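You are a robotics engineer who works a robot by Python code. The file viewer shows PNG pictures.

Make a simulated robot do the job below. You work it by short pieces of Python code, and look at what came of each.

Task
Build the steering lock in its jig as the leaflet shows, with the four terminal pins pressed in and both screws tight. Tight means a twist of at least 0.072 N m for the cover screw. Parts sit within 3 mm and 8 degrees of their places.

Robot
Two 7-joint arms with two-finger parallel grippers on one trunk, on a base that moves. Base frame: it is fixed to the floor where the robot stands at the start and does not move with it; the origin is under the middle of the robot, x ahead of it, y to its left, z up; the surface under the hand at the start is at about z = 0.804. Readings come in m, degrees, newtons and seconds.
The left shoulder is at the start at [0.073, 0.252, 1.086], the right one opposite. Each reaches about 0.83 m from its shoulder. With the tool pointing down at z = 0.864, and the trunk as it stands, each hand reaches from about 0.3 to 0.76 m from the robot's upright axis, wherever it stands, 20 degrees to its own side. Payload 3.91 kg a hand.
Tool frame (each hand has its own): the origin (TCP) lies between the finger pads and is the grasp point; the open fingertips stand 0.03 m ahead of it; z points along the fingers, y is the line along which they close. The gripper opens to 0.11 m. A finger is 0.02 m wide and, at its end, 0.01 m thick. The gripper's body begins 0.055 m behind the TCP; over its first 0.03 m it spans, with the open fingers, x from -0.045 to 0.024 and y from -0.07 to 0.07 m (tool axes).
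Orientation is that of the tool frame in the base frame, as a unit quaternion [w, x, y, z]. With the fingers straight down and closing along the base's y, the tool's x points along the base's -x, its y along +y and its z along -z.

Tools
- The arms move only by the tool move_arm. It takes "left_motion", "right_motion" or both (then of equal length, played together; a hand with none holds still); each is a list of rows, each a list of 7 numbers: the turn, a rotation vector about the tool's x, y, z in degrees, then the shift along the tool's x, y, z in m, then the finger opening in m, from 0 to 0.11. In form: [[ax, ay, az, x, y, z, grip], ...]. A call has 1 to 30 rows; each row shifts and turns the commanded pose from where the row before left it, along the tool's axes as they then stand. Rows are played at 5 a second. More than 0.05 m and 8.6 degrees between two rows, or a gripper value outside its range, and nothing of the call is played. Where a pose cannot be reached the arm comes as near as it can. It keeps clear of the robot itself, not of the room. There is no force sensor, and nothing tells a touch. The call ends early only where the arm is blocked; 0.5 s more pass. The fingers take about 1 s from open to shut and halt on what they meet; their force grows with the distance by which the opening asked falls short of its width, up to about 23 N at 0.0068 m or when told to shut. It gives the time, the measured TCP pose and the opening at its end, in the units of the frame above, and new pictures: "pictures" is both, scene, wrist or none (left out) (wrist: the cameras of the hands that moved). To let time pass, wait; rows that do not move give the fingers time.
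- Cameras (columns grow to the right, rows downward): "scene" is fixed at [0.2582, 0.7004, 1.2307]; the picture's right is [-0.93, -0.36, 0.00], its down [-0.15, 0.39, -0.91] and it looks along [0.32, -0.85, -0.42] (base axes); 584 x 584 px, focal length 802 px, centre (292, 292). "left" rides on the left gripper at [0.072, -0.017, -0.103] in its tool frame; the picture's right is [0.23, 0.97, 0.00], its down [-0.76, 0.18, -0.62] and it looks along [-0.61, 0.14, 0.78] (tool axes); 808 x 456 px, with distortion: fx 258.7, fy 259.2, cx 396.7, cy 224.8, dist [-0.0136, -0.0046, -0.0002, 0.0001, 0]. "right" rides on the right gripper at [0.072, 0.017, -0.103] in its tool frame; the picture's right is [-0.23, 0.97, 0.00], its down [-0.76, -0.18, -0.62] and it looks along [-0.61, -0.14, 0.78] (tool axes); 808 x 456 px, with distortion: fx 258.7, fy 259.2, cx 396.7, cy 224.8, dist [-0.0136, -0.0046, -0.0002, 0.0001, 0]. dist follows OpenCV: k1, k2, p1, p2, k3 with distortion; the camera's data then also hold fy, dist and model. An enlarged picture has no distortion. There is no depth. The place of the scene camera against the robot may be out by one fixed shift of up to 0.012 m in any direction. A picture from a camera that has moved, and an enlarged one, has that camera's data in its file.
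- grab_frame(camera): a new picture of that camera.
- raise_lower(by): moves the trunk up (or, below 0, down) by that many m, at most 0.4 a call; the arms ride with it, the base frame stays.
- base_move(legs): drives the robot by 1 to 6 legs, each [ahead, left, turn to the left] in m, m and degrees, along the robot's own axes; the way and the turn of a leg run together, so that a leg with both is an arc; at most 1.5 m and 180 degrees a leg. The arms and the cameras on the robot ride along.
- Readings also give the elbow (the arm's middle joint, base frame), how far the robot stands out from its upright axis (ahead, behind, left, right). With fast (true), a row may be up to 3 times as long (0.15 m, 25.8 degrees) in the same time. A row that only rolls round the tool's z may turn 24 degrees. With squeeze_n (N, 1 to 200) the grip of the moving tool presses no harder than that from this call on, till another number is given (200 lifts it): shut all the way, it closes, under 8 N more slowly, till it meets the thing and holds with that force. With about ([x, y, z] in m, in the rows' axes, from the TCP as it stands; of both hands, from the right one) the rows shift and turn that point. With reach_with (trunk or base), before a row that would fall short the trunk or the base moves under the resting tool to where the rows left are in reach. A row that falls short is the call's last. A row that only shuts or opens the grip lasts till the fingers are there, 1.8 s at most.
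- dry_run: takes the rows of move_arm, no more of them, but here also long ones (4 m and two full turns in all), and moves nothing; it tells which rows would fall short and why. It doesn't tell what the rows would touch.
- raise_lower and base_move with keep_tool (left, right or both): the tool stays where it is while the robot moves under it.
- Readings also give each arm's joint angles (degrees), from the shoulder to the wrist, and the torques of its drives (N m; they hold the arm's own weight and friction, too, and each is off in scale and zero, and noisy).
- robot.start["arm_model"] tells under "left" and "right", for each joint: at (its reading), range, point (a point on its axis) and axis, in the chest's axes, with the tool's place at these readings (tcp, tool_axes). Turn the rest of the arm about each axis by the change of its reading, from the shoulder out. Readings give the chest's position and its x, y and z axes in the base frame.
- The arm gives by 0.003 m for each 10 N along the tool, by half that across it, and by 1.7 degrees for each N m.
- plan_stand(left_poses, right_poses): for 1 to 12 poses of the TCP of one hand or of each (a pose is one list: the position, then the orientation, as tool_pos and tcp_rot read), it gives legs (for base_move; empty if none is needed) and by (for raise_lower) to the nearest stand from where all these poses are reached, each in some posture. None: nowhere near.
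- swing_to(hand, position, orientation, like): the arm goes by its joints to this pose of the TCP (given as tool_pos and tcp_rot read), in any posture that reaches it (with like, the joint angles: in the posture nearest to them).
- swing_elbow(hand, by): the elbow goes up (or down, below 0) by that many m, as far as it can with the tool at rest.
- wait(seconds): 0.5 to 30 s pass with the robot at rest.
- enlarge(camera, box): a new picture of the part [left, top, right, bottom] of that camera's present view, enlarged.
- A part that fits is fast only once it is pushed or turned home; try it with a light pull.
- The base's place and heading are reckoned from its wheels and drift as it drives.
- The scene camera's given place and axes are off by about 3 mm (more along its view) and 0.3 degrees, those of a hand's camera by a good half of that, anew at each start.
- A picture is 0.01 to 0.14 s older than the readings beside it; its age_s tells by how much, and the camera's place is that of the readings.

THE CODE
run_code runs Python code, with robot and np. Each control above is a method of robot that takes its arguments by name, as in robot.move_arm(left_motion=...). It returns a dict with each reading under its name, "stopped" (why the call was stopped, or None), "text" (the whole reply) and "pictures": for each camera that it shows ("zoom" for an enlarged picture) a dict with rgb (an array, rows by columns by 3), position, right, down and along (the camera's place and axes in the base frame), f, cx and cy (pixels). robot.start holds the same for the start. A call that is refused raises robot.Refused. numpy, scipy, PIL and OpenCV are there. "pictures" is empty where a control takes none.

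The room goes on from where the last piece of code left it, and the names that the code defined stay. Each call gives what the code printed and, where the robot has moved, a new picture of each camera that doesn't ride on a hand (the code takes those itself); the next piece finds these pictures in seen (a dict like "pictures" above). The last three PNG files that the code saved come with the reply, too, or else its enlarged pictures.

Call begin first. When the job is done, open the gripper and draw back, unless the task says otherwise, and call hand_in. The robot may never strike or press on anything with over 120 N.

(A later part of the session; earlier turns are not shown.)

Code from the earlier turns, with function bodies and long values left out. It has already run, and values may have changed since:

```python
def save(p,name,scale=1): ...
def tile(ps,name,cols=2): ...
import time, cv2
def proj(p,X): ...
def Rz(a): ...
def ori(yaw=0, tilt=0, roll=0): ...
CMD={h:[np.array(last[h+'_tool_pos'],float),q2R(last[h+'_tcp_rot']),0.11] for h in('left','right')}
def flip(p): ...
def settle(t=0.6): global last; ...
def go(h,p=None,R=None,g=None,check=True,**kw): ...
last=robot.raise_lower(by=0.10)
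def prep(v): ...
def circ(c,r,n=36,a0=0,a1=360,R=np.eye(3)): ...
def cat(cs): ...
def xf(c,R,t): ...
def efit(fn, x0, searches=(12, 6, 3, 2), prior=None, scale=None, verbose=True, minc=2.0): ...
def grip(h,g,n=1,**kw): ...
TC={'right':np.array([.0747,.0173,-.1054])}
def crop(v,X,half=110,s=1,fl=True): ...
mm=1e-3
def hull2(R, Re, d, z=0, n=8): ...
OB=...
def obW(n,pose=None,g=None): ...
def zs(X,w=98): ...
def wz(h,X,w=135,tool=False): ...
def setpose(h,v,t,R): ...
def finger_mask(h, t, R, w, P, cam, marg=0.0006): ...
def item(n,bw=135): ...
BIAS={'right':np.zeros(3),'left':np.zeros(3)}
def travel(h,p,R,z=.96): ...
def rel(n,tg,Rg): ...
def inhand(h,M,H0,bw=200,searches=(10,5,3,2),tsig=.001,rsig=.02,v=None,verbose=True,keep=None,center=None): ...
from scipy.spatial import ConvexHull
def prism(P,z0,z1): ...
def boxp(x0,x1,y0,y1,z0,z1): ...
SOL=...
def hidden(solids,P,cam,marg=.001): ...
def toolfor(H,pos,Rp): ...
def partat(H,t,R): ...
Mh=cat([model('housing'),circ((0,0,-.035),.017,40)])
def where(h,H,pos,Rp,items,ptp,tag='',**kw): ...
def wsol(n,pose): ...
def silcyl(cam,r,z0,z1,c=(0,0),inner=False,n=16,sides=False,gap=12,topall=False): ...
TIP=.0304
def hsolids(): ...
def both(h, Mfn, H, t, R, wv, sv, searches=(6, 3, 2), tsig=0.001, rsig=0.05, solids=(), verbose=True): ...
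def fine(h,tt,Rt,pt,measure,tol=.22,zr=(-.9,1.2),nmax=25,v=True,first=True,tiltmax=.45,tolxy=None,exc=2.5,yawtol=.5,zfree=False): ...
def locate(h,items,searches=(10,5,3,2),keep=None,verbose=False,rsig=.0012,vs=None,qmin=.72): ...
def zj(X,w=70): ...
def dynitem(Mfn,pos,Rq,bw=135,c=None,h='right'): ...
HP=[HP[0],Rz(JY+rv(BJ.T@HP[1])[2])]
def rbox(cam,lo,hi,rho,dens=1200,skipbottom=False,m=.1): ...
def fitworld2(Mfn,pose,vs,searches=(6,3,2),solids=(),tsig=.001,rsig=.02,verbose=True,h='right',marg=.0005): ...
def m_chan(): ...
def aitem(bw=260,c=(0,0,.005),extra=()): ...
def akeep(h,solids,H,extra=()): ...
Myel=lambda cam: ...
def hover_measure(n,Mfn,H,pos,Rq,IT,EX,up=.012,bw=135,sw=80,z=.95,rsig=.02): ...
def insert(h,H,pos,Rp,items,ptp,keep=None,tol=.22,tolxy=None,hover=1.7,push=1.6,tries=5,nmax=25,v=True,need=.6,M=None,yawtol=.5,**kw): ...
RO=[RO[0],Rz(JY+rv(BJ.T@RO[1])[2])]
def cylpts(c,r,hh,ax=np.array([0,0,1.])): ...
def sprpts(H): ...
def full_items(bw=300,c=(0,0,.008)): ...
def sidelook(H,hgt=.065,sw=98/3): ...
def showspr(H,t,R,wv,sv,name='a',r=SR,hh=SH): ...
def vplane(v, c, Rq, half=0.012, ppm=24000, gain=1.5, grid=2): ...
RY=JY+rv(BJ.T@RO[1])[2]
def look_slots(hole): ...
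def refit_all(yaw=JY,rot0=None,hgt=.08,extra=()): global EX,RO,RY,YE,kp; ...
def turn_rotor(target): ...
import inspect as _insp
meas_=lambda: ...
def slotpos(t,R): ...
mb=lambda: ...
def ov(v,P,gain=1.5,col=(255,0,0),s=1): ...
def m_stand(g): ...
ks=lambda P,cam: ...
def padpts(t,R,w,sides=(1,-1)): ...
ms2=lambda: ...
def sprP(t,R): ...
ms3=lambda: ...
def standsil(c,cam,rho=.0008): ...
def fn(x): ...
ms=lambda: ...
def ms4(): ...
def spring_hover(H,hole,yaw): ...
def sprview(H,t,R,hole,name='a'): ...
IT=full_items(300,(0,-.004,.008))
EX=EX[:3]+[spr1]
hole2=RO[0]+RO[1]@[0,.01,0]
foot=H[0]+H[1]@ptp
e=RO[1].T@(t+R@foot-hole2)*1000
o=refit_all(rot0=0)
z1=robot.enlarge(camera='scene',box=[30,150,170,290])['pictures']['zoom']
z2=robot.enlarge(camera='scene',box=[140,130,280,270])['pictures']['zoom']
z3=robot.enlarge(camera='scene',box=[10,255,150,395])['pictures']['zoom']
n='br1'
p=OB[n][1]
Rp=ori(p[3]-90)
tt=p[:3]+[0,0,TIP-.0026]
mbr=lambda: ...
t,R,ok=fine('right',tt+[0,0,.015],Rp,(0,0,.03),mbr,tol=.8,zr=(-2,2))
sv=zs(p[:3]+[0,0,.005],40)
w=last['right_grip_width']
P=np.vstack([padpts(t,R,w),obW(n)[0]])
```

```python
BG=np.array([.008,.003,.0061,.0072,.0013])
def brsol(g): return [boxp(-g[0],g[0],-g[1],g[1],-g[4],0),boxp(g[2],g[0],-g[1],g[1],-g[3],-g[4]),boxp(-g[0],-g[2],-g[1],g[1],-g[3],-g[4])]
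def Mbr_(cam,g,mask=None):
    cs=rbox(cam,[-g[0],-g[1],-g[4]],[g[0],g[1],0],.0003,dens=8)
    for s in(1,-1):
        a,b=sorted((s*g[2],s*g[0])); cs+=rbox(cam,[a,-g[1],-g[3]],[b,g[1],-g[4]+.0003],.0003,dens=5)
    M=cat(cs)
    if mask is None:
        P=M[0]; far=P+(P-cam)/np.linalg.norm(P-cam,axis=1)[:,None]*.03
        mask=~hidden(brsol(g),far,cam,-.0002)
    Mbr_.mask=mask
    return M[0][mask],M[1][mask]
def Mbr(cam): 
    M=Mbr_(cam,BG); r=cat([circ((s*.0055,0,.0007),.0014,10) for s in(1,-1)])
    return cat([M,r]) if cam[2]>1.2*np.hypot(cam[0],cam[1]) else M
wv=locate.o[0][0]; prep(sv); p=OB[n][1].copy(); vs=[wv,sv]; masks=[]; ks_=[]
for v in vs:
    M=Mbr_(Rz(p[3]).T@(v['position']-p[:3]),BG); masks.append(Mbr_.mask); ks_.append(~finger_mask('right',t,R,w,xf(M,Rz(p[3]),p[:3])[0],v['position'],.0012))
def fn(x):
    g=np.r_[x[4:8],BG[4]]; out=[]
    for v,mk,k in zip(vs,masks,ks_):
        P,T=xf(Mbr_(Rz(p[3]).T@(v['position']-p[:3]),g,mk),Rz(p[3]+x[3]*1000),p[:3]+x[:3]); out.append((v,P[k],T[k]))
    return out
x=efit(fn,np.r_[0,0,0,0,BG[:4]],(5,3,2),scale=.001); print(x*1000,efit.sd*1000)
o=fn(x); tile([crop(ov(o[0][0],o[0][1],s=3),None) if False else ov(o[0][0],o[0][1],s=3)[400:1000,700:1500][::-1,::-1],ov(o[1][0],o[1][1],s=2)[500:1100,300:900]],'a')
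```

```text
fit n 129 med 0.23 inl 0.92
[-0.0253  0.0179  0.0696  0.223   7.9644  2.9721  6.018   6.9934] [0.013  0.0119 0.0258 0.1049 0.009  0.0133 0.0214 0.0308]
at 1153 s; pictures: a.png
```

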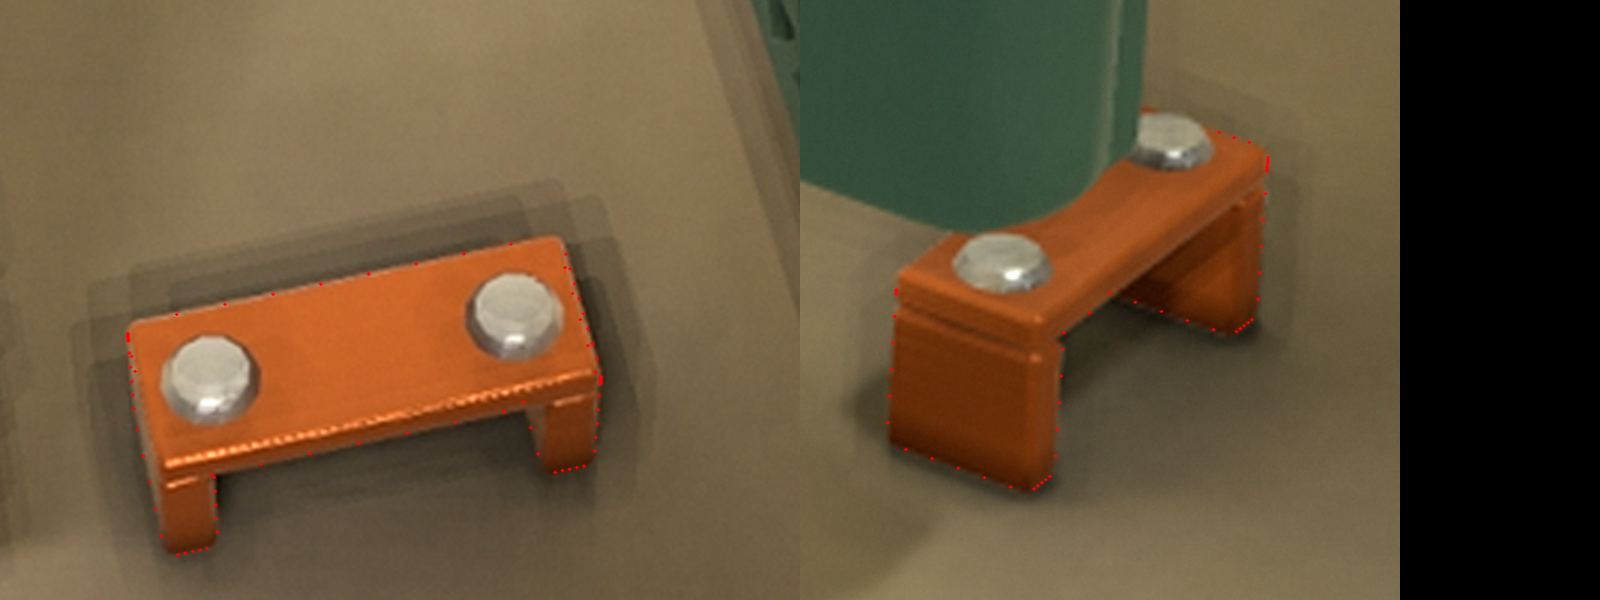

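```python
BG=np.array([.00797,.00297,.006,.007,.0013]); SOL['br']=brsol(BG)
OB[n][1][:3]+=x[:3]; OB[n][1][3]+=x[3]*1000
def bridge_pick(n,lm):
    global IT
    p=OB[n][1]; Rp=ori(p[3]-90); tt=p[:3]+[0,0,TIP-.0029]
    mbr=lambda:locate('right',[item(n,135)]+[item(k,135) for k in lm],rsig=.002)
    t,R,ok=fine('right',tt,Rp,(0,0,.03),mbr,tolxy=(.8,.3),zr=(-.4,.5),nmax=30); print(locate.q); assert ok
    grip('right',0,squeeze_n=3); settle(1.); grip('right',0,squeeze_n=6); settle(.5); print(last['right_grip_width'])
    H=rel(n,t,R); print(H[0]*1000)
    go('right',CMD['right'][0]+[0,0,.015],step=.004,v=False,check=False); print(last['right_grip_width'])
    IT=full_items(300,(0,-.004,.008))
    t,R,wv,sv=sidelook(H); print(last['right_grip_width'])
    H=both('right',Mbr,H,t,R,wv,sv,searches=(10,6,3,2),rsig=.03)
    o=both.o
    tile([cropat(o[0][0],o[0][1],130,5)[::-1,::-1],cropat(o[1][0],o[1][1],170,3.8)],'a')
    return H
def cropat(v,P,half,s,gain=1.4):
    u,w=proj(v,P.mean(0)); nn=int(2*half*s); M=np.array([[s,0,nn/2-u*s+.5*s-.5],[0,s,nn/2-w*s+.5*s-.5]])
    nn2=nn//2
    M=np.array([[s/2,0,nn2/2-u*s/2+.25*s-.5],[0,s/2,nn2/2-w*s/2+.25*s-.5]])
    im=np.clip(cv2.warpAffine(v['rgb'],M,(nn2,nn2),flags=cv2.INTER_CUBIC)*gain,0,255).astype(np.uint8)
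    for a,b in proj(v,P): cv2.circle(im,(int(((a-u)*s/2+nn2/2-.5)*16),int(((b-w)*s/2+nn2/2-.5)*16)),20,(0,255,255),-1,cv2.LINE_AA,4)
    return im
spr=[cylpts(RO[0]+RO[1]@[0,s*.01,.0025],.0032,.006) for s in(1,-1)]; EX=EX[:3]+spr; print(len(EX)); kp=akeep('right',[],None,EX)
H=bridge_pick('br1',['pin1','pin2'])
```

```text
5
fine True iters 0 e [-0.17  0.29  0.48] rot [ 0.    0.02 -0.24]
0.8793103448275862
grip 0.0161
grip 0.016
0.016
[-0.3247 -0.1046 27.9796]
0.016
  locate q 0.84 n 296 shift [ 0.2 -1.1  0.5] sd [0.01 0.03 0.07]
0.016
fit n 84 med 0.22 inl 0.87
in hand [-0.54  0.03 28.48] shift [-0.22  0.13  0.5 ] turn [0.25 0.74 0.74] axis [-0.013  0.004 -1.   ] sd [0.01 0.01 0.01 0.08 0.19 0.1 ]
at 1165 s; pictures: scene, a.png
```

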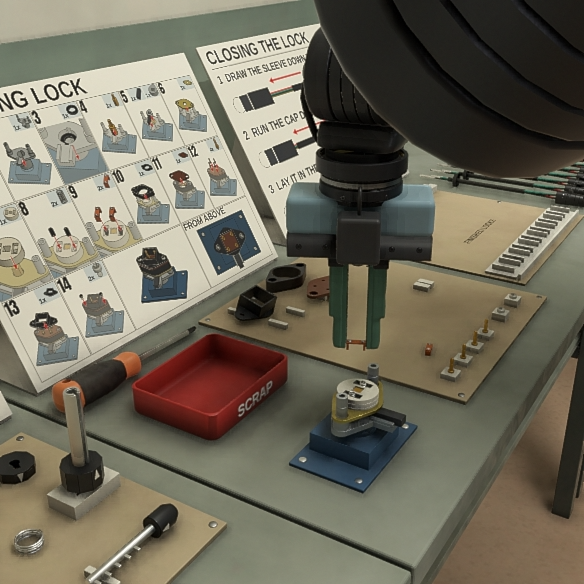

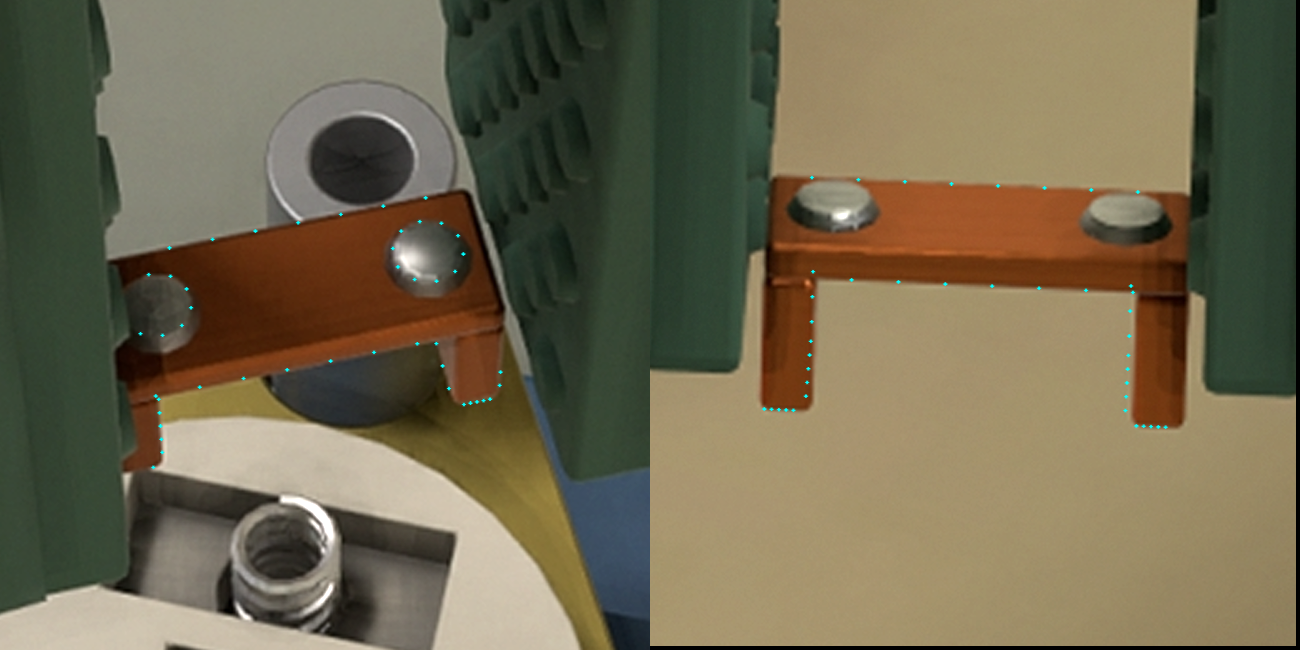

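```python
def bridge_hover(H,hole):
    global kpb,Mh
    Rq=Rz(RY+180); pos=hole+[0,0,.007]; pp=np.array([0,0,-.007])
    kpb=akeep('right',SOL['br'],H,EX); Mh=Mbr(H[1].T@(TC['right']-H[0]))
    tt,Rt=toolfor(H,pos+[0,0,.012],Rq); go('right',tt,Rt,step=.012,v=False); settle(.5)
    t,R=locate('right',IT,keep=kpb); BIAS['right']=t-CMD['right'][0]; print(locate.q)
    r=insert('right',H,pos,Rq,IT,pp,keep=kpb,tol=.22,M=Mh,tries=1,push=1.8)
    print(r); t,R=where.t,where.R
    wv=setpose('right',wz('right',hole),t,R); sv=zj(hole+[0,0,.002],50); pp_,Rr=partat(H,t,R)
    tile([cropat(wv,xf(Mh,Rr,pp_)[0],150,4.4)[::-1,::-1],cropat(sv,xf(Mbr(Rr.T@(sv['position']-pp_)),Rr,pp_)[0],200,3.3)],'a')
    return r
hole2=RO[0]+RO[1]@[0,.01,0]; hole=RO[0]+RO[1]@[0,-.01,0]
r=bridge_hover(H,hole2)
```

```text
0.9031007751937985
fine True iters 1 e [ 0.11 -0.17  0.17] rot [0.22 0.44 0.01]
hover [-0.19  0.08  1.87] True
push part err [ 0.44 -0.72 -2.23] rot [ 0.09 -0.53 -0.  ] act-cmd [ 2.86  0.23 -1.24]
  slip mm [-0.   -0.02  0.08] deg 1.4
True
at 1170 s; pictures: scene, a.png
```

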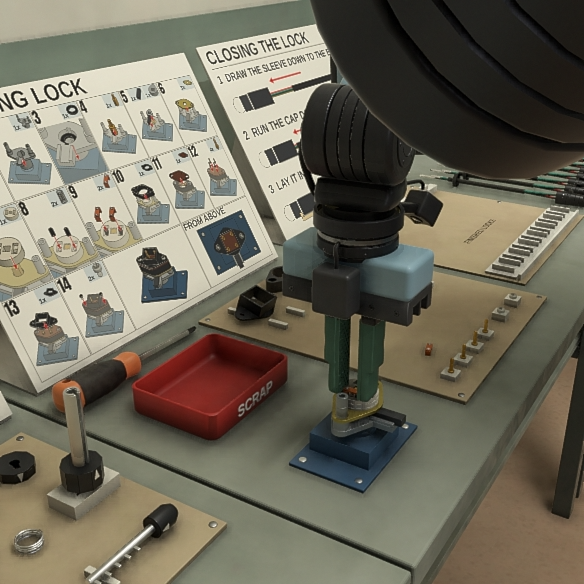

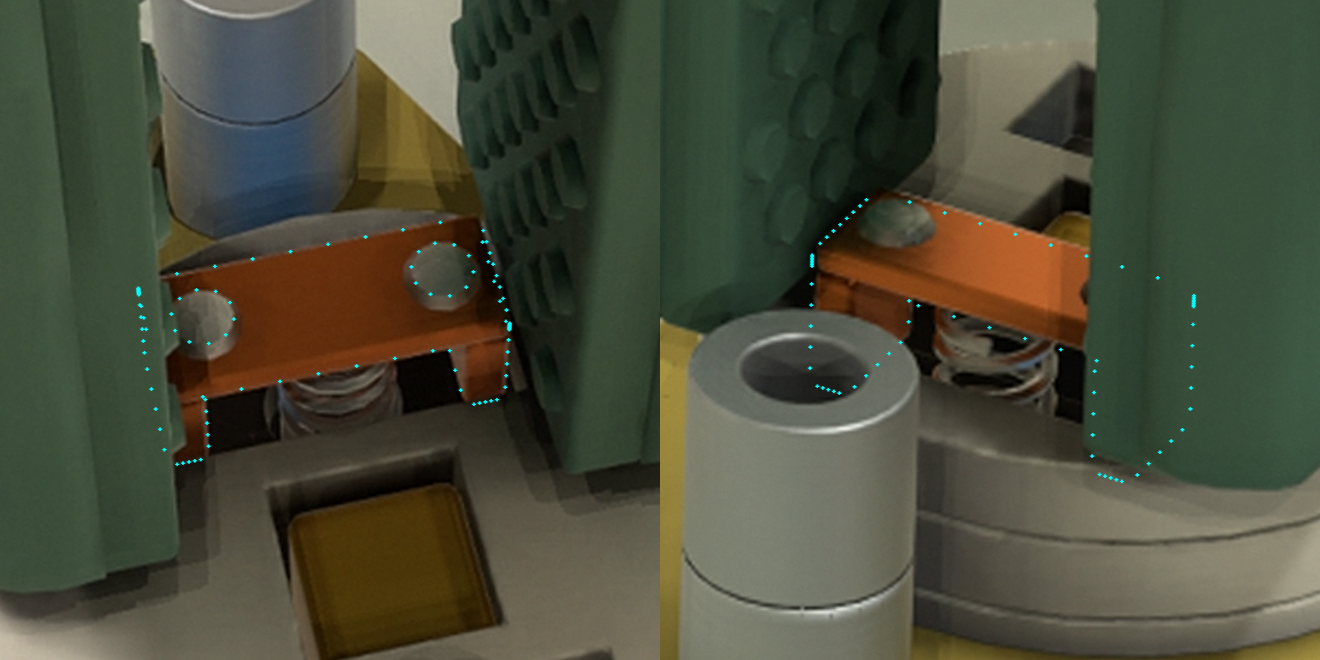

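```python
def bridge_finish(H,hole):
    Rq=Rz(RY+180); pos=hole+[0,0,.007]; pp=np.array([0,0,-.007])
    for k in range(3):
        e=where('right',H,pos,Rq,IT,pp,'at',keep=kpb)
        if e[2]<-3.1: break
        lat=-(Rq@np.r_[e[:2],0])*.85*(np.hypot(*e[:2])>.4)
        go('right',CMD['right'][0]+(lat+[0,0,-max(.9,e[2]+3.7)])*mm,v=False,check=False); settle(.5)
    grip('right',.023,squeeze_n=6); settle(1.)
    go('right',CMD['right'][0]+[0,0,.03],step=.006,v=False)
bridge_finish(H,hole2)
B1=[hole2+[0,0,.0031],Rz(RY+180)]
o=refit_all(rot0=0,extra=wsol('br',B1)+spr[1:])
B1=fitworld2(Mbr,B1,[o[0][0],o[1][0]],solids=hsolids()[1:]+wsol('rotor',RO),rsig=.05); print(RO[1].T@(B1[0]-RO[0])*1000)
tile([flip(o[0][0]),o[1][0]],'a')
```

```text
at part err [ 0.45 -0.72 -2.23] rot [ 0.09 -0.53  0.  ] act-cmd [ 2.86  0.24 -1.24]
at part err [-0.12  0.19 -3.19] rot [ 0.08 -0.52 -0.  ] act-cmd [ 2.98 -0.09 -0.73]
grip 0.0228
grip 0.0802
fit n 168 med 0.23 inl 0.99
pose rel jig [-0.36  0.44 16.92] rot [ 0.23 -0.1   0.19] sd [0.02 0.03 0.02 0.03 0.05 0.03]
q 0.94 pose rel housing [-0.48  0.   11.17] rot [-0.03 -0.35 -0.13] sd [0.01 0.02 0.03 0.05 0.08 0.03]
q 0.96 pose rel housing [-0.22  0.49 21.07] rot [-0.14 -0.06 -0.09] sd [0.01 0.01 0.01 0.06 0.05 0.07]
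rotor yaw rel jig 0.10143195530369908
q 0.93 pose rel housing [ 0.01 10.15 24.61] rot [  -0.35   -3.3  -179.51] sd [0.01 0.01 0.02 0.35 0.23 0.06]
[0.2141 9.6661 3.5463]
at 1179 s; pictures: scene, a.png
```

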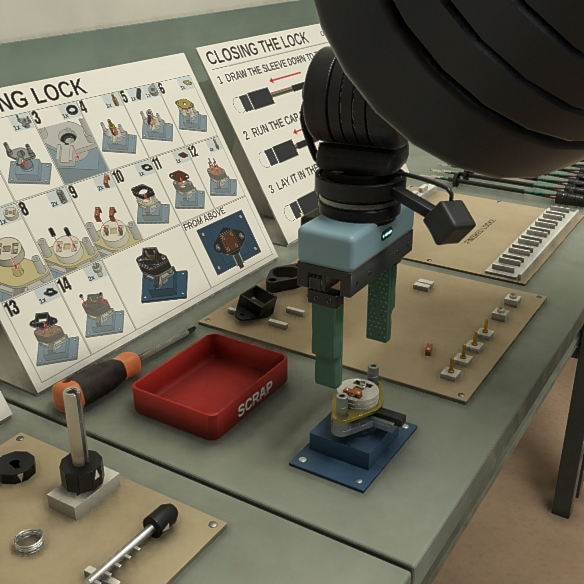

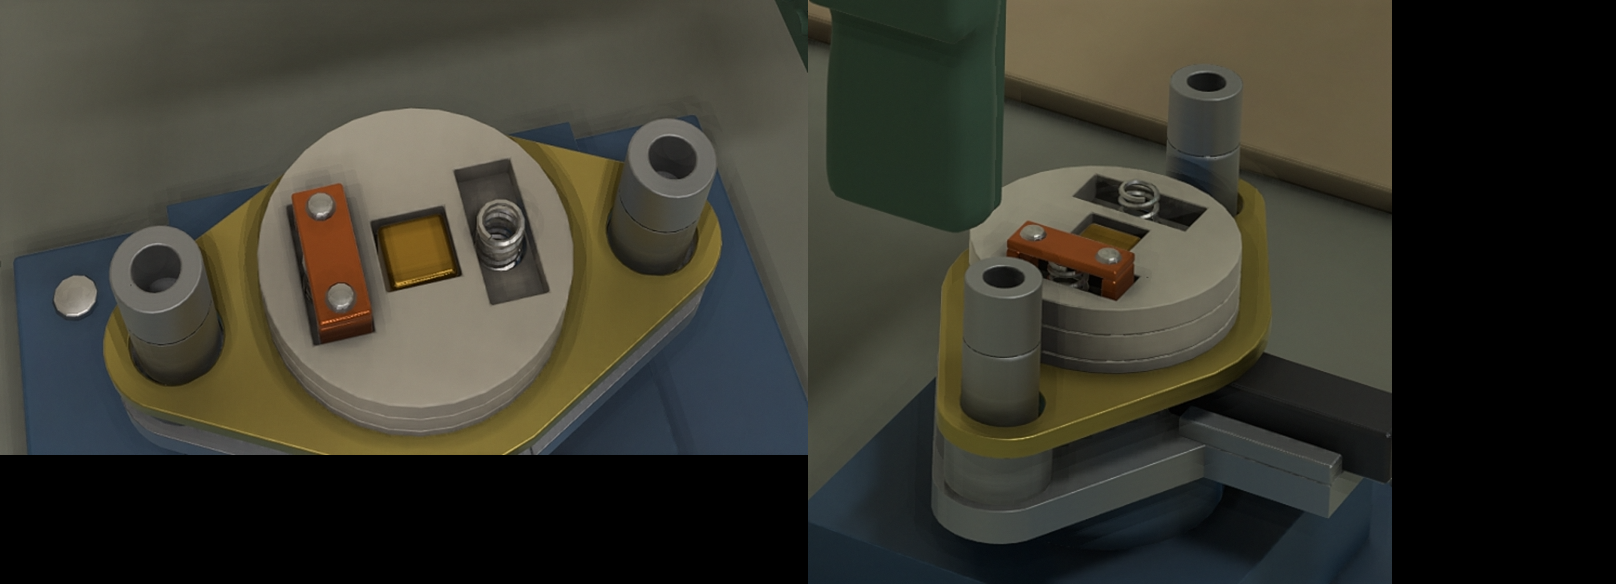

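```python
n='br2'; p=OB[n][1]; Rp=ori(p[3]-90); tt=p[:3]+[0,0,TIP-.0026]
travel('right',tt+[0,0,.027],Rp,z=.94); grip('right',.028,squeeze_n=12); settle(.5)
mbr=lambda:locate('right',[item(n,135),item('pin2',135),item('pin3',135)],rsig=.002)
t,R=mbr(); BIAS['right']=t-CMD['right'][0]; print(locate.q,locate.sd*1000,BIAS['right']*1000)
t,R,ok=fine('right',tt+[0,0,.012],Rp,(0,0,.03),mbr,tol=.8,zr=(-2,2)); print(locate.q); assert locate.q>.8
EX=EX[:3]+wsol('br',B1)+spr[1:]; kp=akeep('right',[],None,EX)
H=bridge_pick('br2',['pin2','pin3'])
```

```text
grip 0.0301
0.8793103448275862 [0.0104 0.0074 0.0383 1.2371 1.1919 0.3229] [4.8476 0.1162 2.1008]
fine True iters 0 e [ 0.24  0.32 -0.97] rot [ 0.28  0.12 -0.18]
0.8448275862068966
fine True iters 4 e [ 0.1  -0.03  0.01] rot [ 0.27  0.18 -0.19]
0.8362068965517241
grip 0.0159
grip 0.0158
0.0158
[ 0.1145  0.0058 27.5131]
0.0158
  locate q 0.81 n 275 shift [ 0.8  0.5 -0.1] sd [0.01 0.03 0.08]
0.0158
fit n 85 med 0.26 inl 0.84
in hand [-0.03  0.06 27.75] shift [-0.14  0.05  0.23] turn [0.13 0.46 0.63] axis [-0.004  0.006 -1.   ] sd [0.01 0.02 0.01 0.11 0.26 0.14]
at 1202 s; pictures: scene, a.png
```

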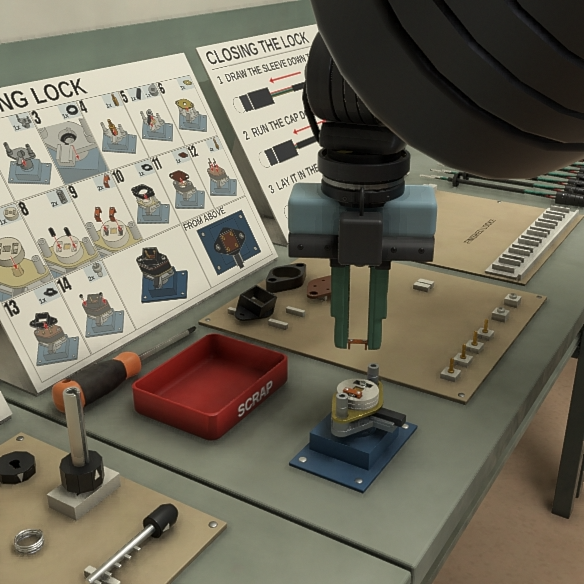

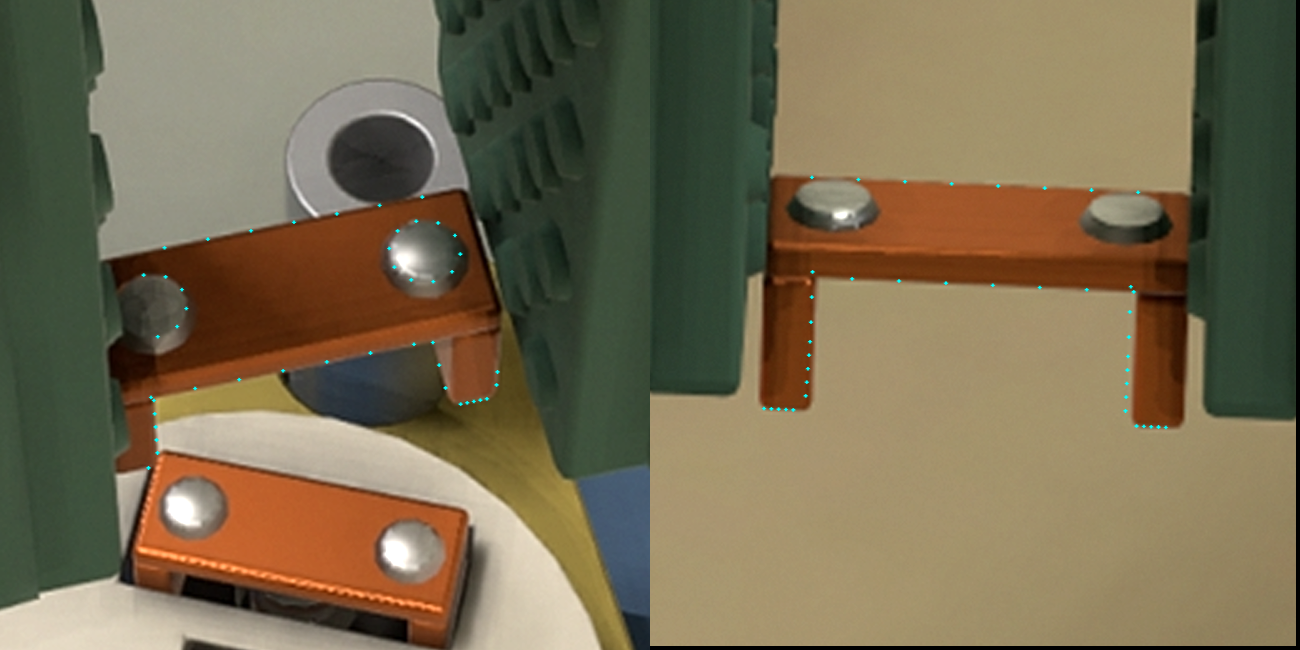

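```python
hole=RO[0]+RO[1]@[0,-.01,0]
r=bridge_hover(H,hole)
```

```text
0.8224852071005917
fine True iters 9 e [-0.11 -0.13 -0.35] rot [0.1  0.08 0.28]
hover [0.01 0.17 1.35] True
push part err [ 0.08  0.25 -1.62] rot [-0.05 -0.1   0.26] act-cmd [ 3.79 -0.18 -0.42]
  slip mm [-0.07 -0.09  1.36] deg 9.28
None
at 1217 s; pictures: scene, a.png
```

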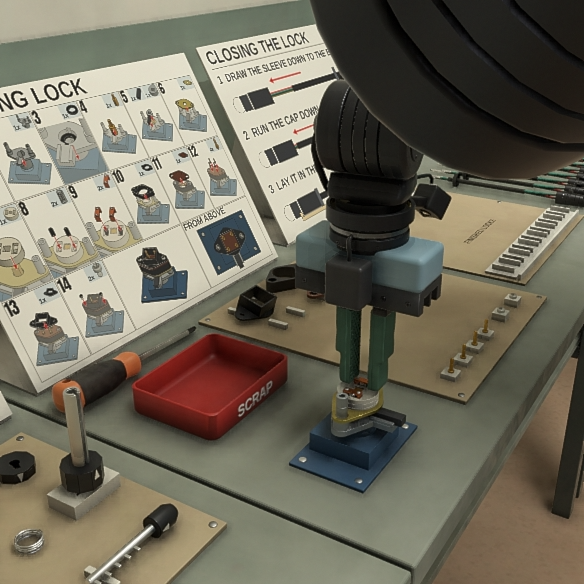

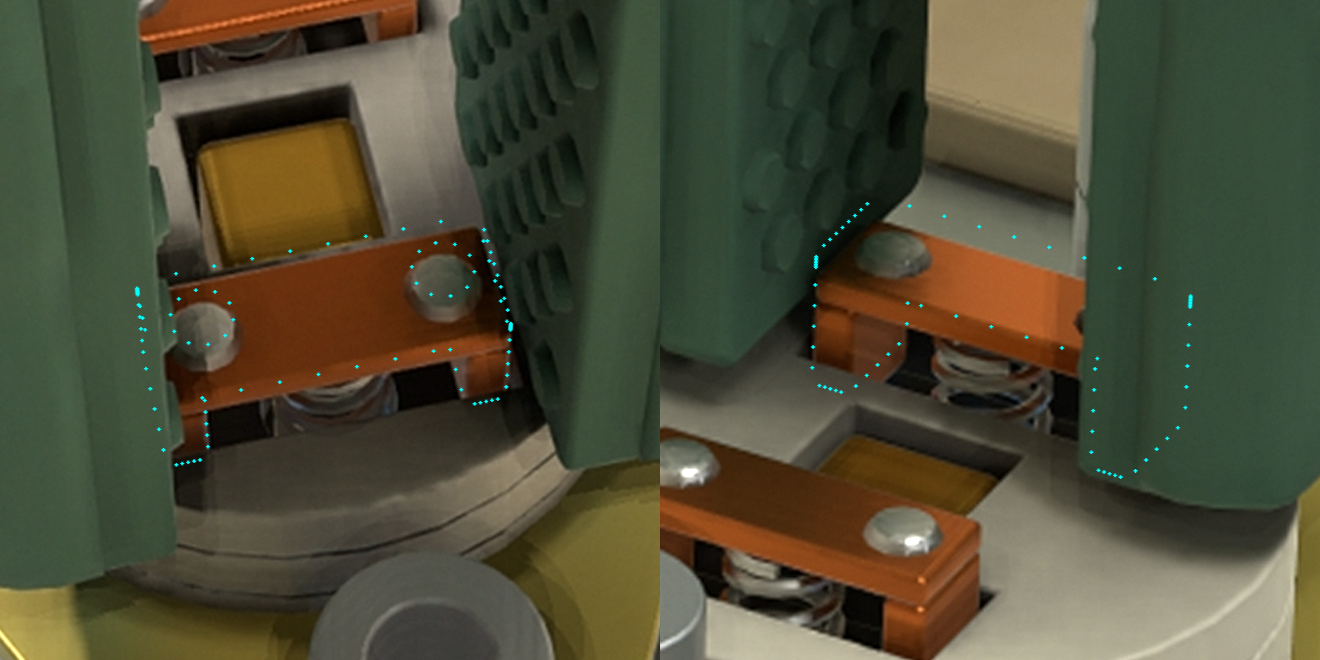

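```python
print(last['right_grip_width']); print(fine.log.round(2))
grip('right',.023,squeeze_n=6); settle(1.)
go('right',CMD['right'][0]+[0,0,.03],step=.006,v=False)
B2=[hole+[0,0,.0035],Rz(RY+180)]
o=refit_all(rot0=0,extra=wsol('br',B1)+wsol('br',B2))
B1=fitworld2(Mbr,B1,[o[0][0],o[1][0]],solids=hsolids()[1:]+wsol('rotor',RO),rsig=.05); print(RO[1].T@(B1[0]-RO[0])*1000)
B2=fitworld2(Mbr,B2,[o[0][0],o[1][0]],solids=hsolids()[1:]+wsol('rotor',RO)+wsol('br',B1),rsig=.05); print(RO[1].T@(B2[0]-RO[0])*1000)
tile([flip(o[0][0]),o[1][0]],'a')
```

```text
0.0158
[[ 0.64  0.33  0.63]
 [-0.58  0.65  1.55]
 [-0.59 -0.23  0.55]
 [ 0.42  0.17  0.63]
 [ 0.42  0.27  0.5 ]
 [ 0.4  -0.86  0.1 ]
 [ 0.38  0.38 -0.05]
 [ 0.38 -0.26 -0.34]
 [-0.15 -1.15 -0.43]
 [-0.11 -0.13 -0.35]]
grip 0.0227
grip 0.0802
fit n 168 med 0.23 inl 0.99
pose rel jig [-0.38  0.46 16.93] rot [ 0.22 -0.13  0.2 ] sd [0.02 0.02 0.02 0.03 0.05 0.03]
q 0.94 pose rel housing [-0.49  0.01 11.2 ] rot [-0.02 -0.38 -0.11] sd [0.01 0.02 0.03 0.05 0.08 0.03]
q 0.95 pose rel housing [-0.19  0.36 21.1 ] rot [-0.06 -0.1   0.21] sd [0.01 0.01 0.02 0.06 0.06 0.08]
rotor yaw rel jig 0.4108038405395167
q 0.83 pose rel housing [ 0.03 10.01 24.62] rot [  -0.56   -2.96 -179.48] sd [0.04 0.02 0.03 0.54 0.33 0.14]
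[0.2597 9.6515 3.5211]
q 0.86 pose rel housing [-0.4  -9.72 24.61] rot [   0.55   -1.42 -179.61] sd [0.02 0.02 0.03 0.47 0.24 0.08]
[ -0.2453 -10.0833   3.504 ]
at 1224 s; pictures: scene, a.png
```

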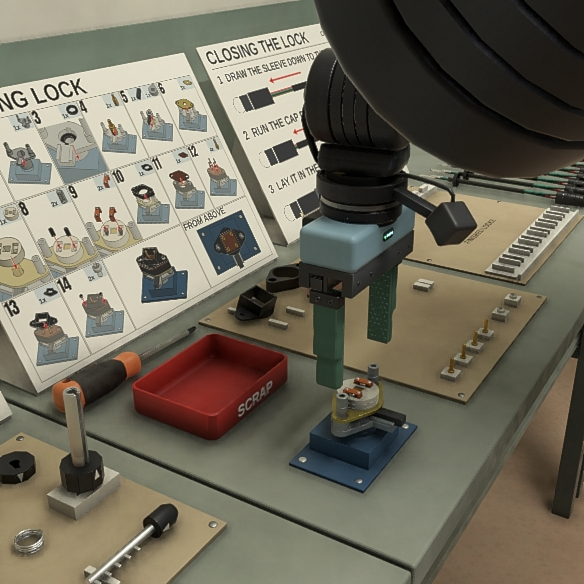

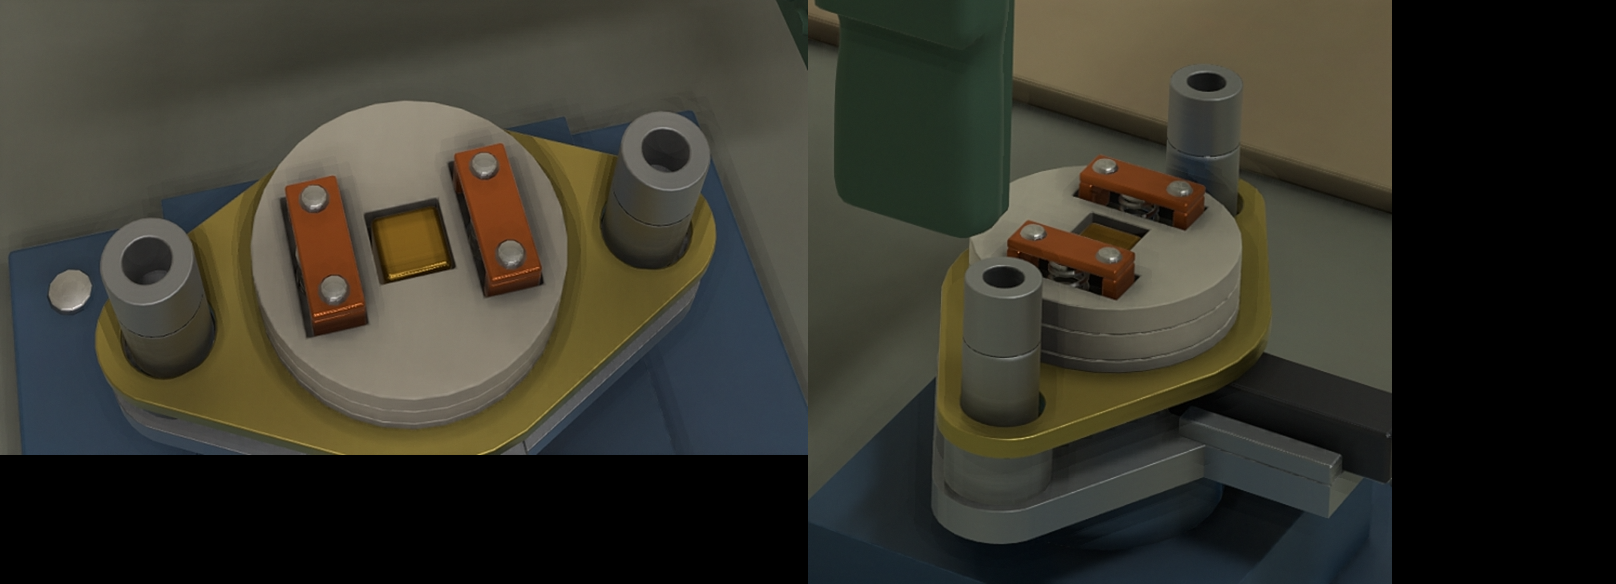

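```python
print(OB['spacer'][2],OB['brown'][2],OB['yel'][2]); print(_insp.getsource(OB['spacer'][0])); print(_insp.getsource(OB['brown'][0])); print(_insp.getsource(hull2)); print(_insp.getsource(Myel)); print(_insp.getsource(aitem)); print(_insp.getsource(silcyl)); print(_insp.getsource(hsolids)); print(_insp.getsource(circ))
def lozpts(R_,r_,L):
    th=np.linspace(0,2*np.pi,72,endpoint=False); c=np.c_[np.cos(th),np.sin(th)]
    P=np.vstack([R_*c,r_*c+[0,L],r_*c-[0,L]]); return P[ConvexHull(P).vertices]
def polydist(A,B):
    D=(A[:,None]-B[None]).reshape(-1,2); return (ConvexHull(D).equations[:,2]).max()
gs,gb=OB['spacer'][2],OB['brown'][2]
Pb=lozpts(*gb[:3])@Rz(OB['brown'][1][3])[:2,:2].T+OB['brown'][1][:2]
phi=np.degrees(np.arcsin((gs[0]-gs[1])/gs[2])); print('flat normal off x',phi)
for a in (0,-phi,phi):
    for off in (-.004,0,.004):
        Rr=Rz(OB['spacer'][1][3]+180+a)[:2,:2]
        F=np.array([[gs[0]+.003,off-.01],[gs[0]+.015,off-.01],[gs[0]+.015,off+.01],[gs[0]+.003,off+.01]])@Rr.T+OB['spacer'][1][:2]
        print(round(a,1),off,round(polydist(F,Pb)*1000,1))
```

```text
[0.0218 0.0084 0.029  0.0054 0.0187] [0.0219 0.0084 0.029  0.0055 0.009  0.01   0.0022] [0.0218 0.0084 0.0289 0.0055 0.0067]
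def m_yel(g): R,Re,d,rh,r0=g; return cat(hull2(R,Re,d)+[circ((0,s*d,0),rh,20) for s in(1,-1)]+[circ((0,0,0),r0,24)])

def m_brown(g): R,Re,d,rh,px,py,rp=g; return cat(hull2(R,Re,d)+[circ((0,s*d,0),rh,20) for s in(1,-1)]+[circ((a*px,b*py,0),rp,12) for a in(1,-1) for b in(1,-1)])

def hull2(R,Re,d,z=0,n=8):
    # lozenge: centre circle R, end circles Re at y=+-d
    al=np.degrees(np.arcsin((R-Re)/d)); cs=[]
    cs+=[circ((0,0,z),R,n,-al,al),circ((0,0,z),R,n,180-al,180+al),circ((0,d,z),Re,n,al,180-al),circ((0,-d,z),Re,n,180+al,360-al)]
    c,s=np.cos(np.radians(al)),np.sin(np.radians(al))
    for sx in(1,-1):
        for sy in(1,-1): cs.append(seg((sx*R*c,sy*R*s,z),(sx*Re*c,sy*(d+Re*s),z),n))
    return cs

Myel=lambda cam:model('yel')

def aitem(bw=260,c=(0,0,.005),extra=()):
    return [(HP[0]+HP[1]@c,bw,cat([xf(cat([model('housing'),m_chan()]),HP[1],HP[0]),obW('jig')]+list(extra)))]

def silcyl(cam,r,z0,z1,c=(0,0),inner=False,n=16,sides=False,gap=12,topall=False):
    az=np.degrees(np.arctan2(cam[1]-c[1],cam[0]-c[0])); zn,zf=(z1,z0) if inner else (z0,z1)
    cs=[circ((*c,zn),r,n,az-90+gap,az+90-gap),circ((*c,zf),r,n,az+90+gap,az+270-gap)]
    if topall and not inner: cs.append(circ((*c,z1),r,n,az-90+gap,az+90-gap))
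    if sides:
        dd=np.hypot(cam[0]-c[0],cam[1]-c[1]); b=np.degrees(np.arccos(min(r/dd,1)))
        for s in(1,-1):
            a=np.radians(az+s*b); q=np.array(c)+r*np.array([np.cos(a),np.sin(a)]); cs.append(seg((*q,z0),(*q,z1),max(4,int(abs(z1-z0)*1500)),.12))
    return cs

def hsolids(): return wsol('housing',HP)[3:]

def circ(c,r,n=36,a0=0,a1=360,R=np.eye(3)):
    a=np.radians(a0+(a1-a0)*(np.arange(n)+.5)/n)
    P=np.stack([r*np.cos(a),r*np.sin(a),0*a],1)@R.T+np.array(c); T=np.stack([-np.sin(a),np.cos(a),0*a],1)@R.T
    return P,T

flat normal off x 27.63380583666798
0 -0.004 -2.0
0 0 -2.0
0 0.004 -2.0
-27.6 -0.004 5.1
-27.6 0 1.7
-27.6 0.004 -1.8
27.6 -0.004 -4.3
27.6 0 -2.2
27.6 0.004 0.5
at 1224 s; pictures: none, as the robot has not moved
```

```python
def lozM(g,th,cam,extra):
    top=cat(hull2(*g[:3])); P,T=top; nrm=np.c_[T[:,1],-T[:,0],0*T[:,0]]; nrm*=np.sign((nrm[:,:2]*P[:,:2]).sum(1))[:,None]
    d=cam-P; d/=np.linalg.norm(d,axis=1)[:,None]; f=(nrm*d).sum(1)
    k=f>.12
    return cat([top,(P[k]-[0,0,th],T[k])]+extra)
def Msp(cam):
    g=OB['spacer'][2]; az=np.degrees(np.arctan2(cam[1],cam[0]))
    ex=[circ((0,s*g[2],0),g[3],20) for s in(1,-1)]+[circ((0,0,0),g[4],32)]
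    b=circ((0,0,-.015),g[4],14,az+120,az+240); lam=(0-cam[2])/(b[0][:,2]-cam[2]); q=cam+(b[0]-cam)*lam[:,None]; k=np.hypot(q[:,0],q[:,1])<g[4]-.001
    return lozM(g,.015,cam,ex+[(b[0][k],b[1][k])])
SOL['spacer']=[prism(lozpts(*gs[:3])[::3],-.015,0)]
n='spacer'; p=OB[n][1]; YS=p[3]+90-phi; Rp=ori(YS); tt=p[:3]+[0,0,TIP-.009]-Rp@[.002,0,0]
travel('right',tt+[0,0,.035],Rp,z=.95); grip('right',.049,squeeze_n=12); settle(.5)
kbs=lambda P,cam:np.where(P[:,2]<.817,~hidden(wsol('spacer',[OB['spacer'][1][:3],Rz(OB['spacer'][1][3])]),P,cam,-.0003),True)
msp=lambda:locate('right',dynitem(Msp,p[:3],Rz(p[3]),240)+[item('brown',200)],keep=kbs)
t,R=msp(); BIAS['right']=t-CMD['right'][0]; print(locate.q,locate.sd*1000,BIAS['right']*1000)
t,R,ok=fine('right',tt+[0,0,.014],Rp,(0,0,.03),msp,tol=.7,zr=(-2,2)); print(locate.q,last['right_grip_width'])
sv=zs(p[:3]+[-.01,0,.0],80); w=last['right_grip_width']
P=np.vstack([padpts(t,R,w),obW(n)[0]])
tile([ov(sv,P,s=1.5),np.vstack([ov(*locate.o[0][:2],gain=2)[::-1,::-1],ov(*locate.o[1][:2])[::-1,::-1]])],'a')
```

```text
grip 0.0504
0.84375 [0.0105 0.0136 0.0341 1.0466 0.7922 0.3078] [ 4.4715  0.5573 -1.3901]
fine True iters 3 e [-0.04 -0.19 -1.37] rot [ 0.25 -0.05  0.14]
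0.8098591549295775 0.0494
at 1235 s; pictures: scene, a.png
```

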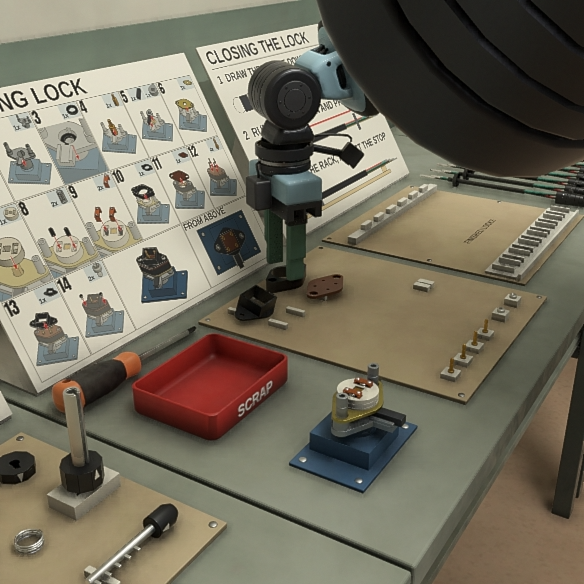

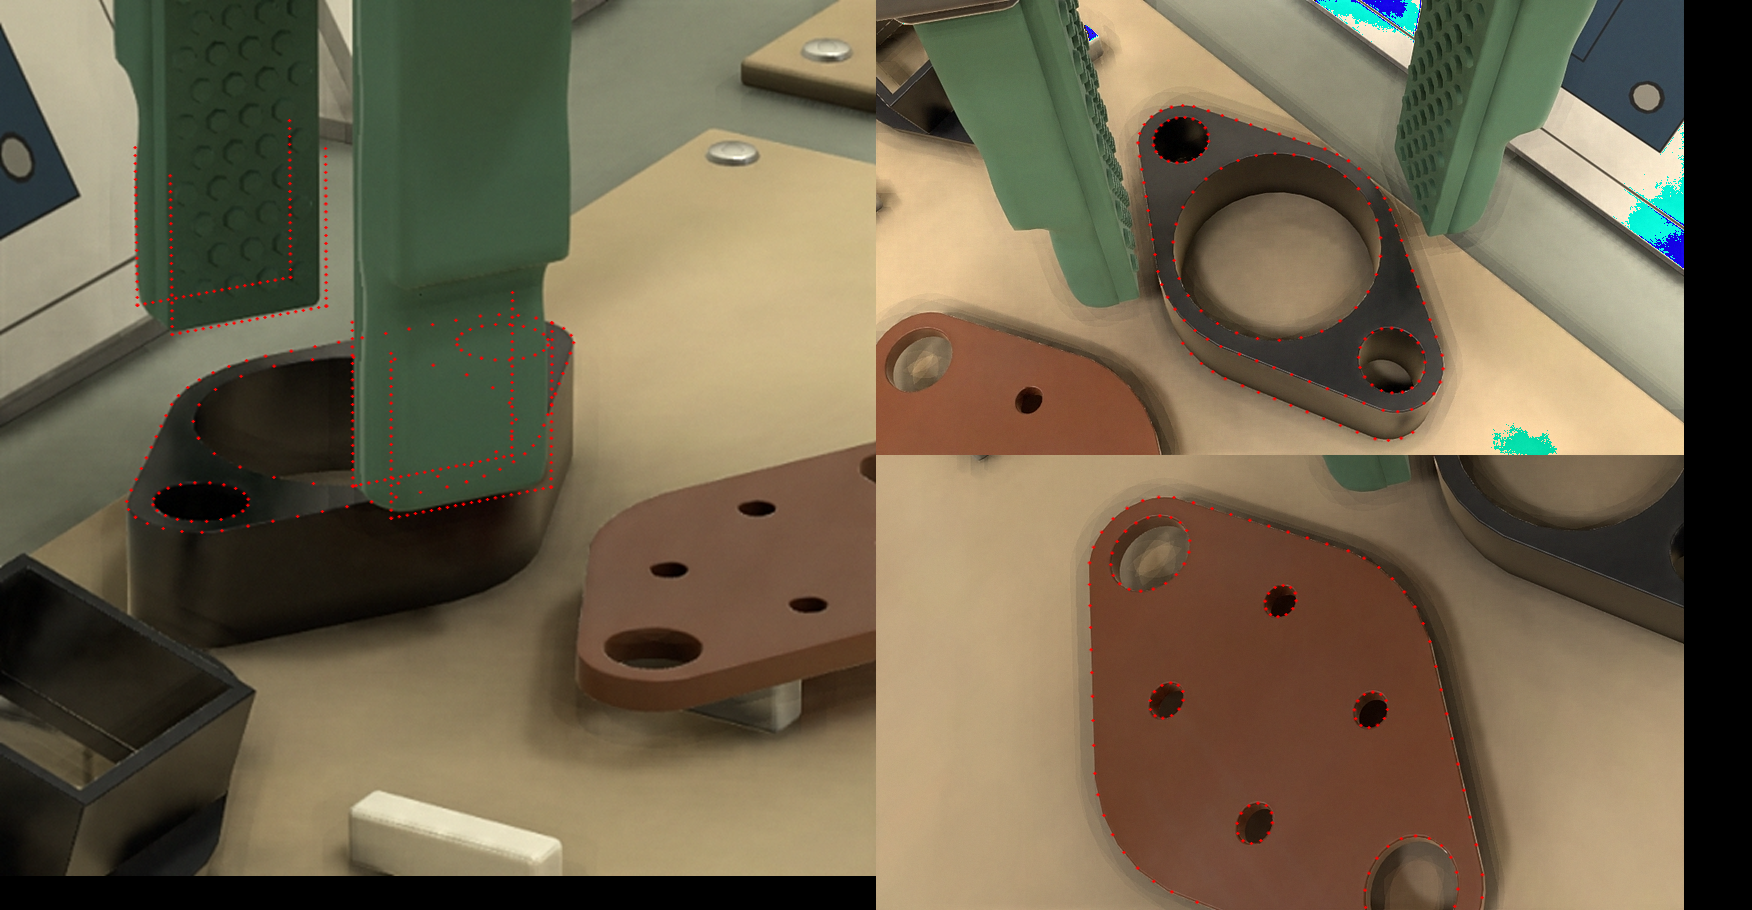

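```python
t,R,ok=fine('right',tt,Rp,(0,0,.03),msp,tolxy=(.8,.35),zr=(-.7,.9),nmax=25); print(locate.q); assert ok
grip('right',0,squeeze_n=4); settle(1.); grip('right',0,squeeze_n=14); settle(.5); print(last['right_grip_width'])
H=rel(n,t,R); print(H[0]*1000)
go('right',CMD['right'][0]+[0,0,.03],step=.006,v=False,check=False); settle(.5); print(last['right_grip_width'])
H=inhand('right',Msp(H[1].T@(TC['right']-H[0])),H,240)
save(ov(*inhand.o[0][:2],gain=1.6,s=2)[::-1,::-1],'a')
```

```text
fine True iters 1 e [-0.64 -0.13  0.04] rot [ 0.27 -0.01  0.14]
0.8169014084507042
grip 0.0435
grip 0.0433
0.0433
[ 1.342  -0.0761 21.4306]
0.0433
fit n 158 med 0.3 inl 0.9
in hand [ 1.17  0.07 21.92] shift [-0.17  0.14  0.48] turn [-0.08 -0.71 -0.1 ] sd [0.05 0.02 0.1  0.15 0.14 0.06]
at 1242 s; pictures: scene, a.png
```

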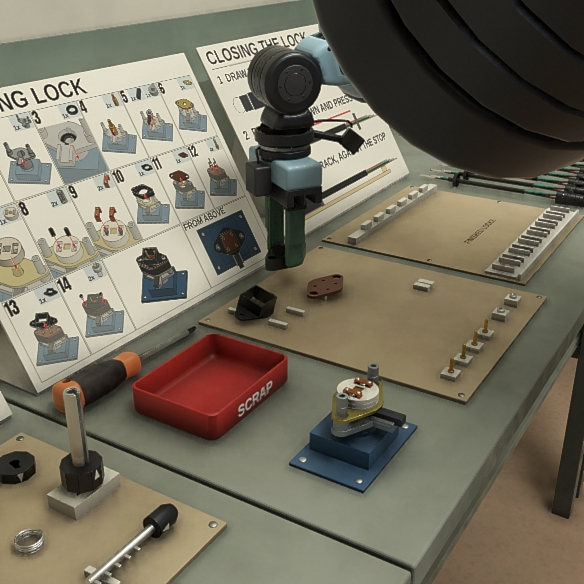

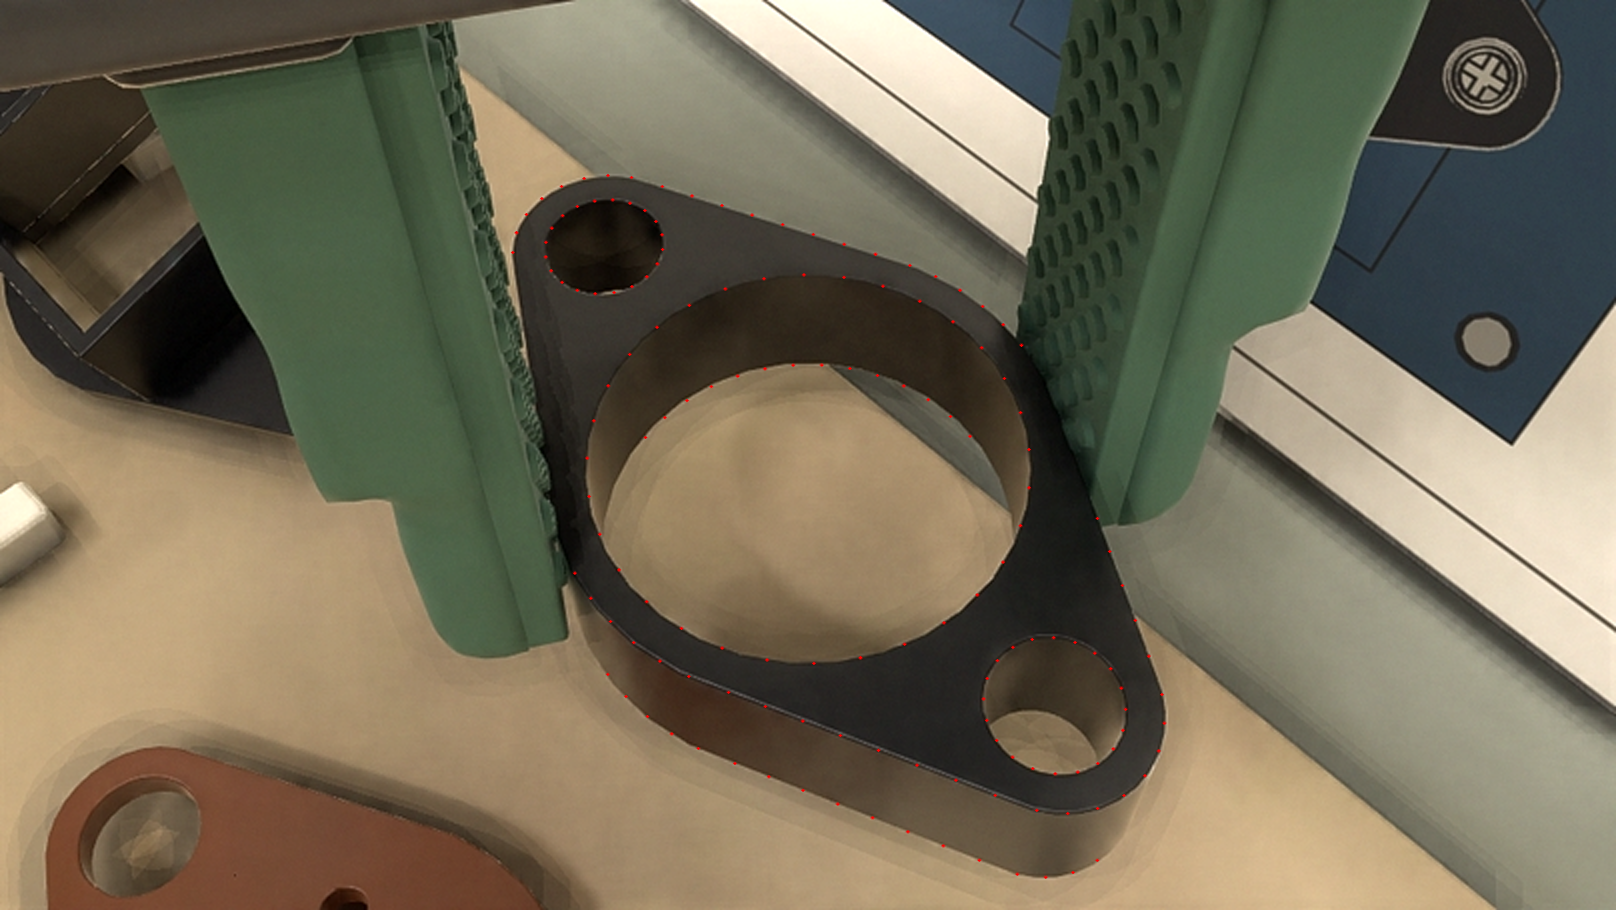

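```python
EX=EX[:3]+wsol('br',B1)+wsol('br',B2); kp=akeep('right',[],None,EX)
IT=full_items(340,(-.004,-.004,.005)); Rq=HP[1].copy(); pos=HP[0]+[0,0,.0299+.015]; pp=np.array([0,0,-.015])
tt,Rt=toolfor(H,pos+[0,0,.027],Rq); travel('right',tt,Rt,z=.96); settle(.5)
t,R=locate('right',IT,keep=akeep('right',SOL['spacer'],H,EX)); BIAS['right']=t-CMD['right'][0]; print(locate.q,BIAS['right']*1000)
H,o=hover_measure('spacer',Msp,H,pos,Rq,IT,EX,up=.010,bw=240,sw=90,z=.9)
tile([ov(*o[2][:2],s=1.5),np.vstack([ov(*o[0][:2])[::-1,::-1],ov(*o[1][:2])[::-1,::-1]])],'a')
```

```text
0.9236111111111112 [ 1.2687 -0.196  -0.4119]
fine True iters 1 e [-0.13  0.33  0.19] rot [0.24 0.35 0.06]
locate q 0.95 [0.03 0.04 0.13]
fit n 229 med 0.44 inl 0.79
in hand [ 1.38  0.2  21.43] shift [ 0.21  0.14 -0.49] turn [0.48 0.17 0.02] axis [ 0.007  0.011 -1.   ] sd [0.03 0.04 0.05 0.11 0.13 0.09]
at 1250 s; pictures: scene, a.png
```

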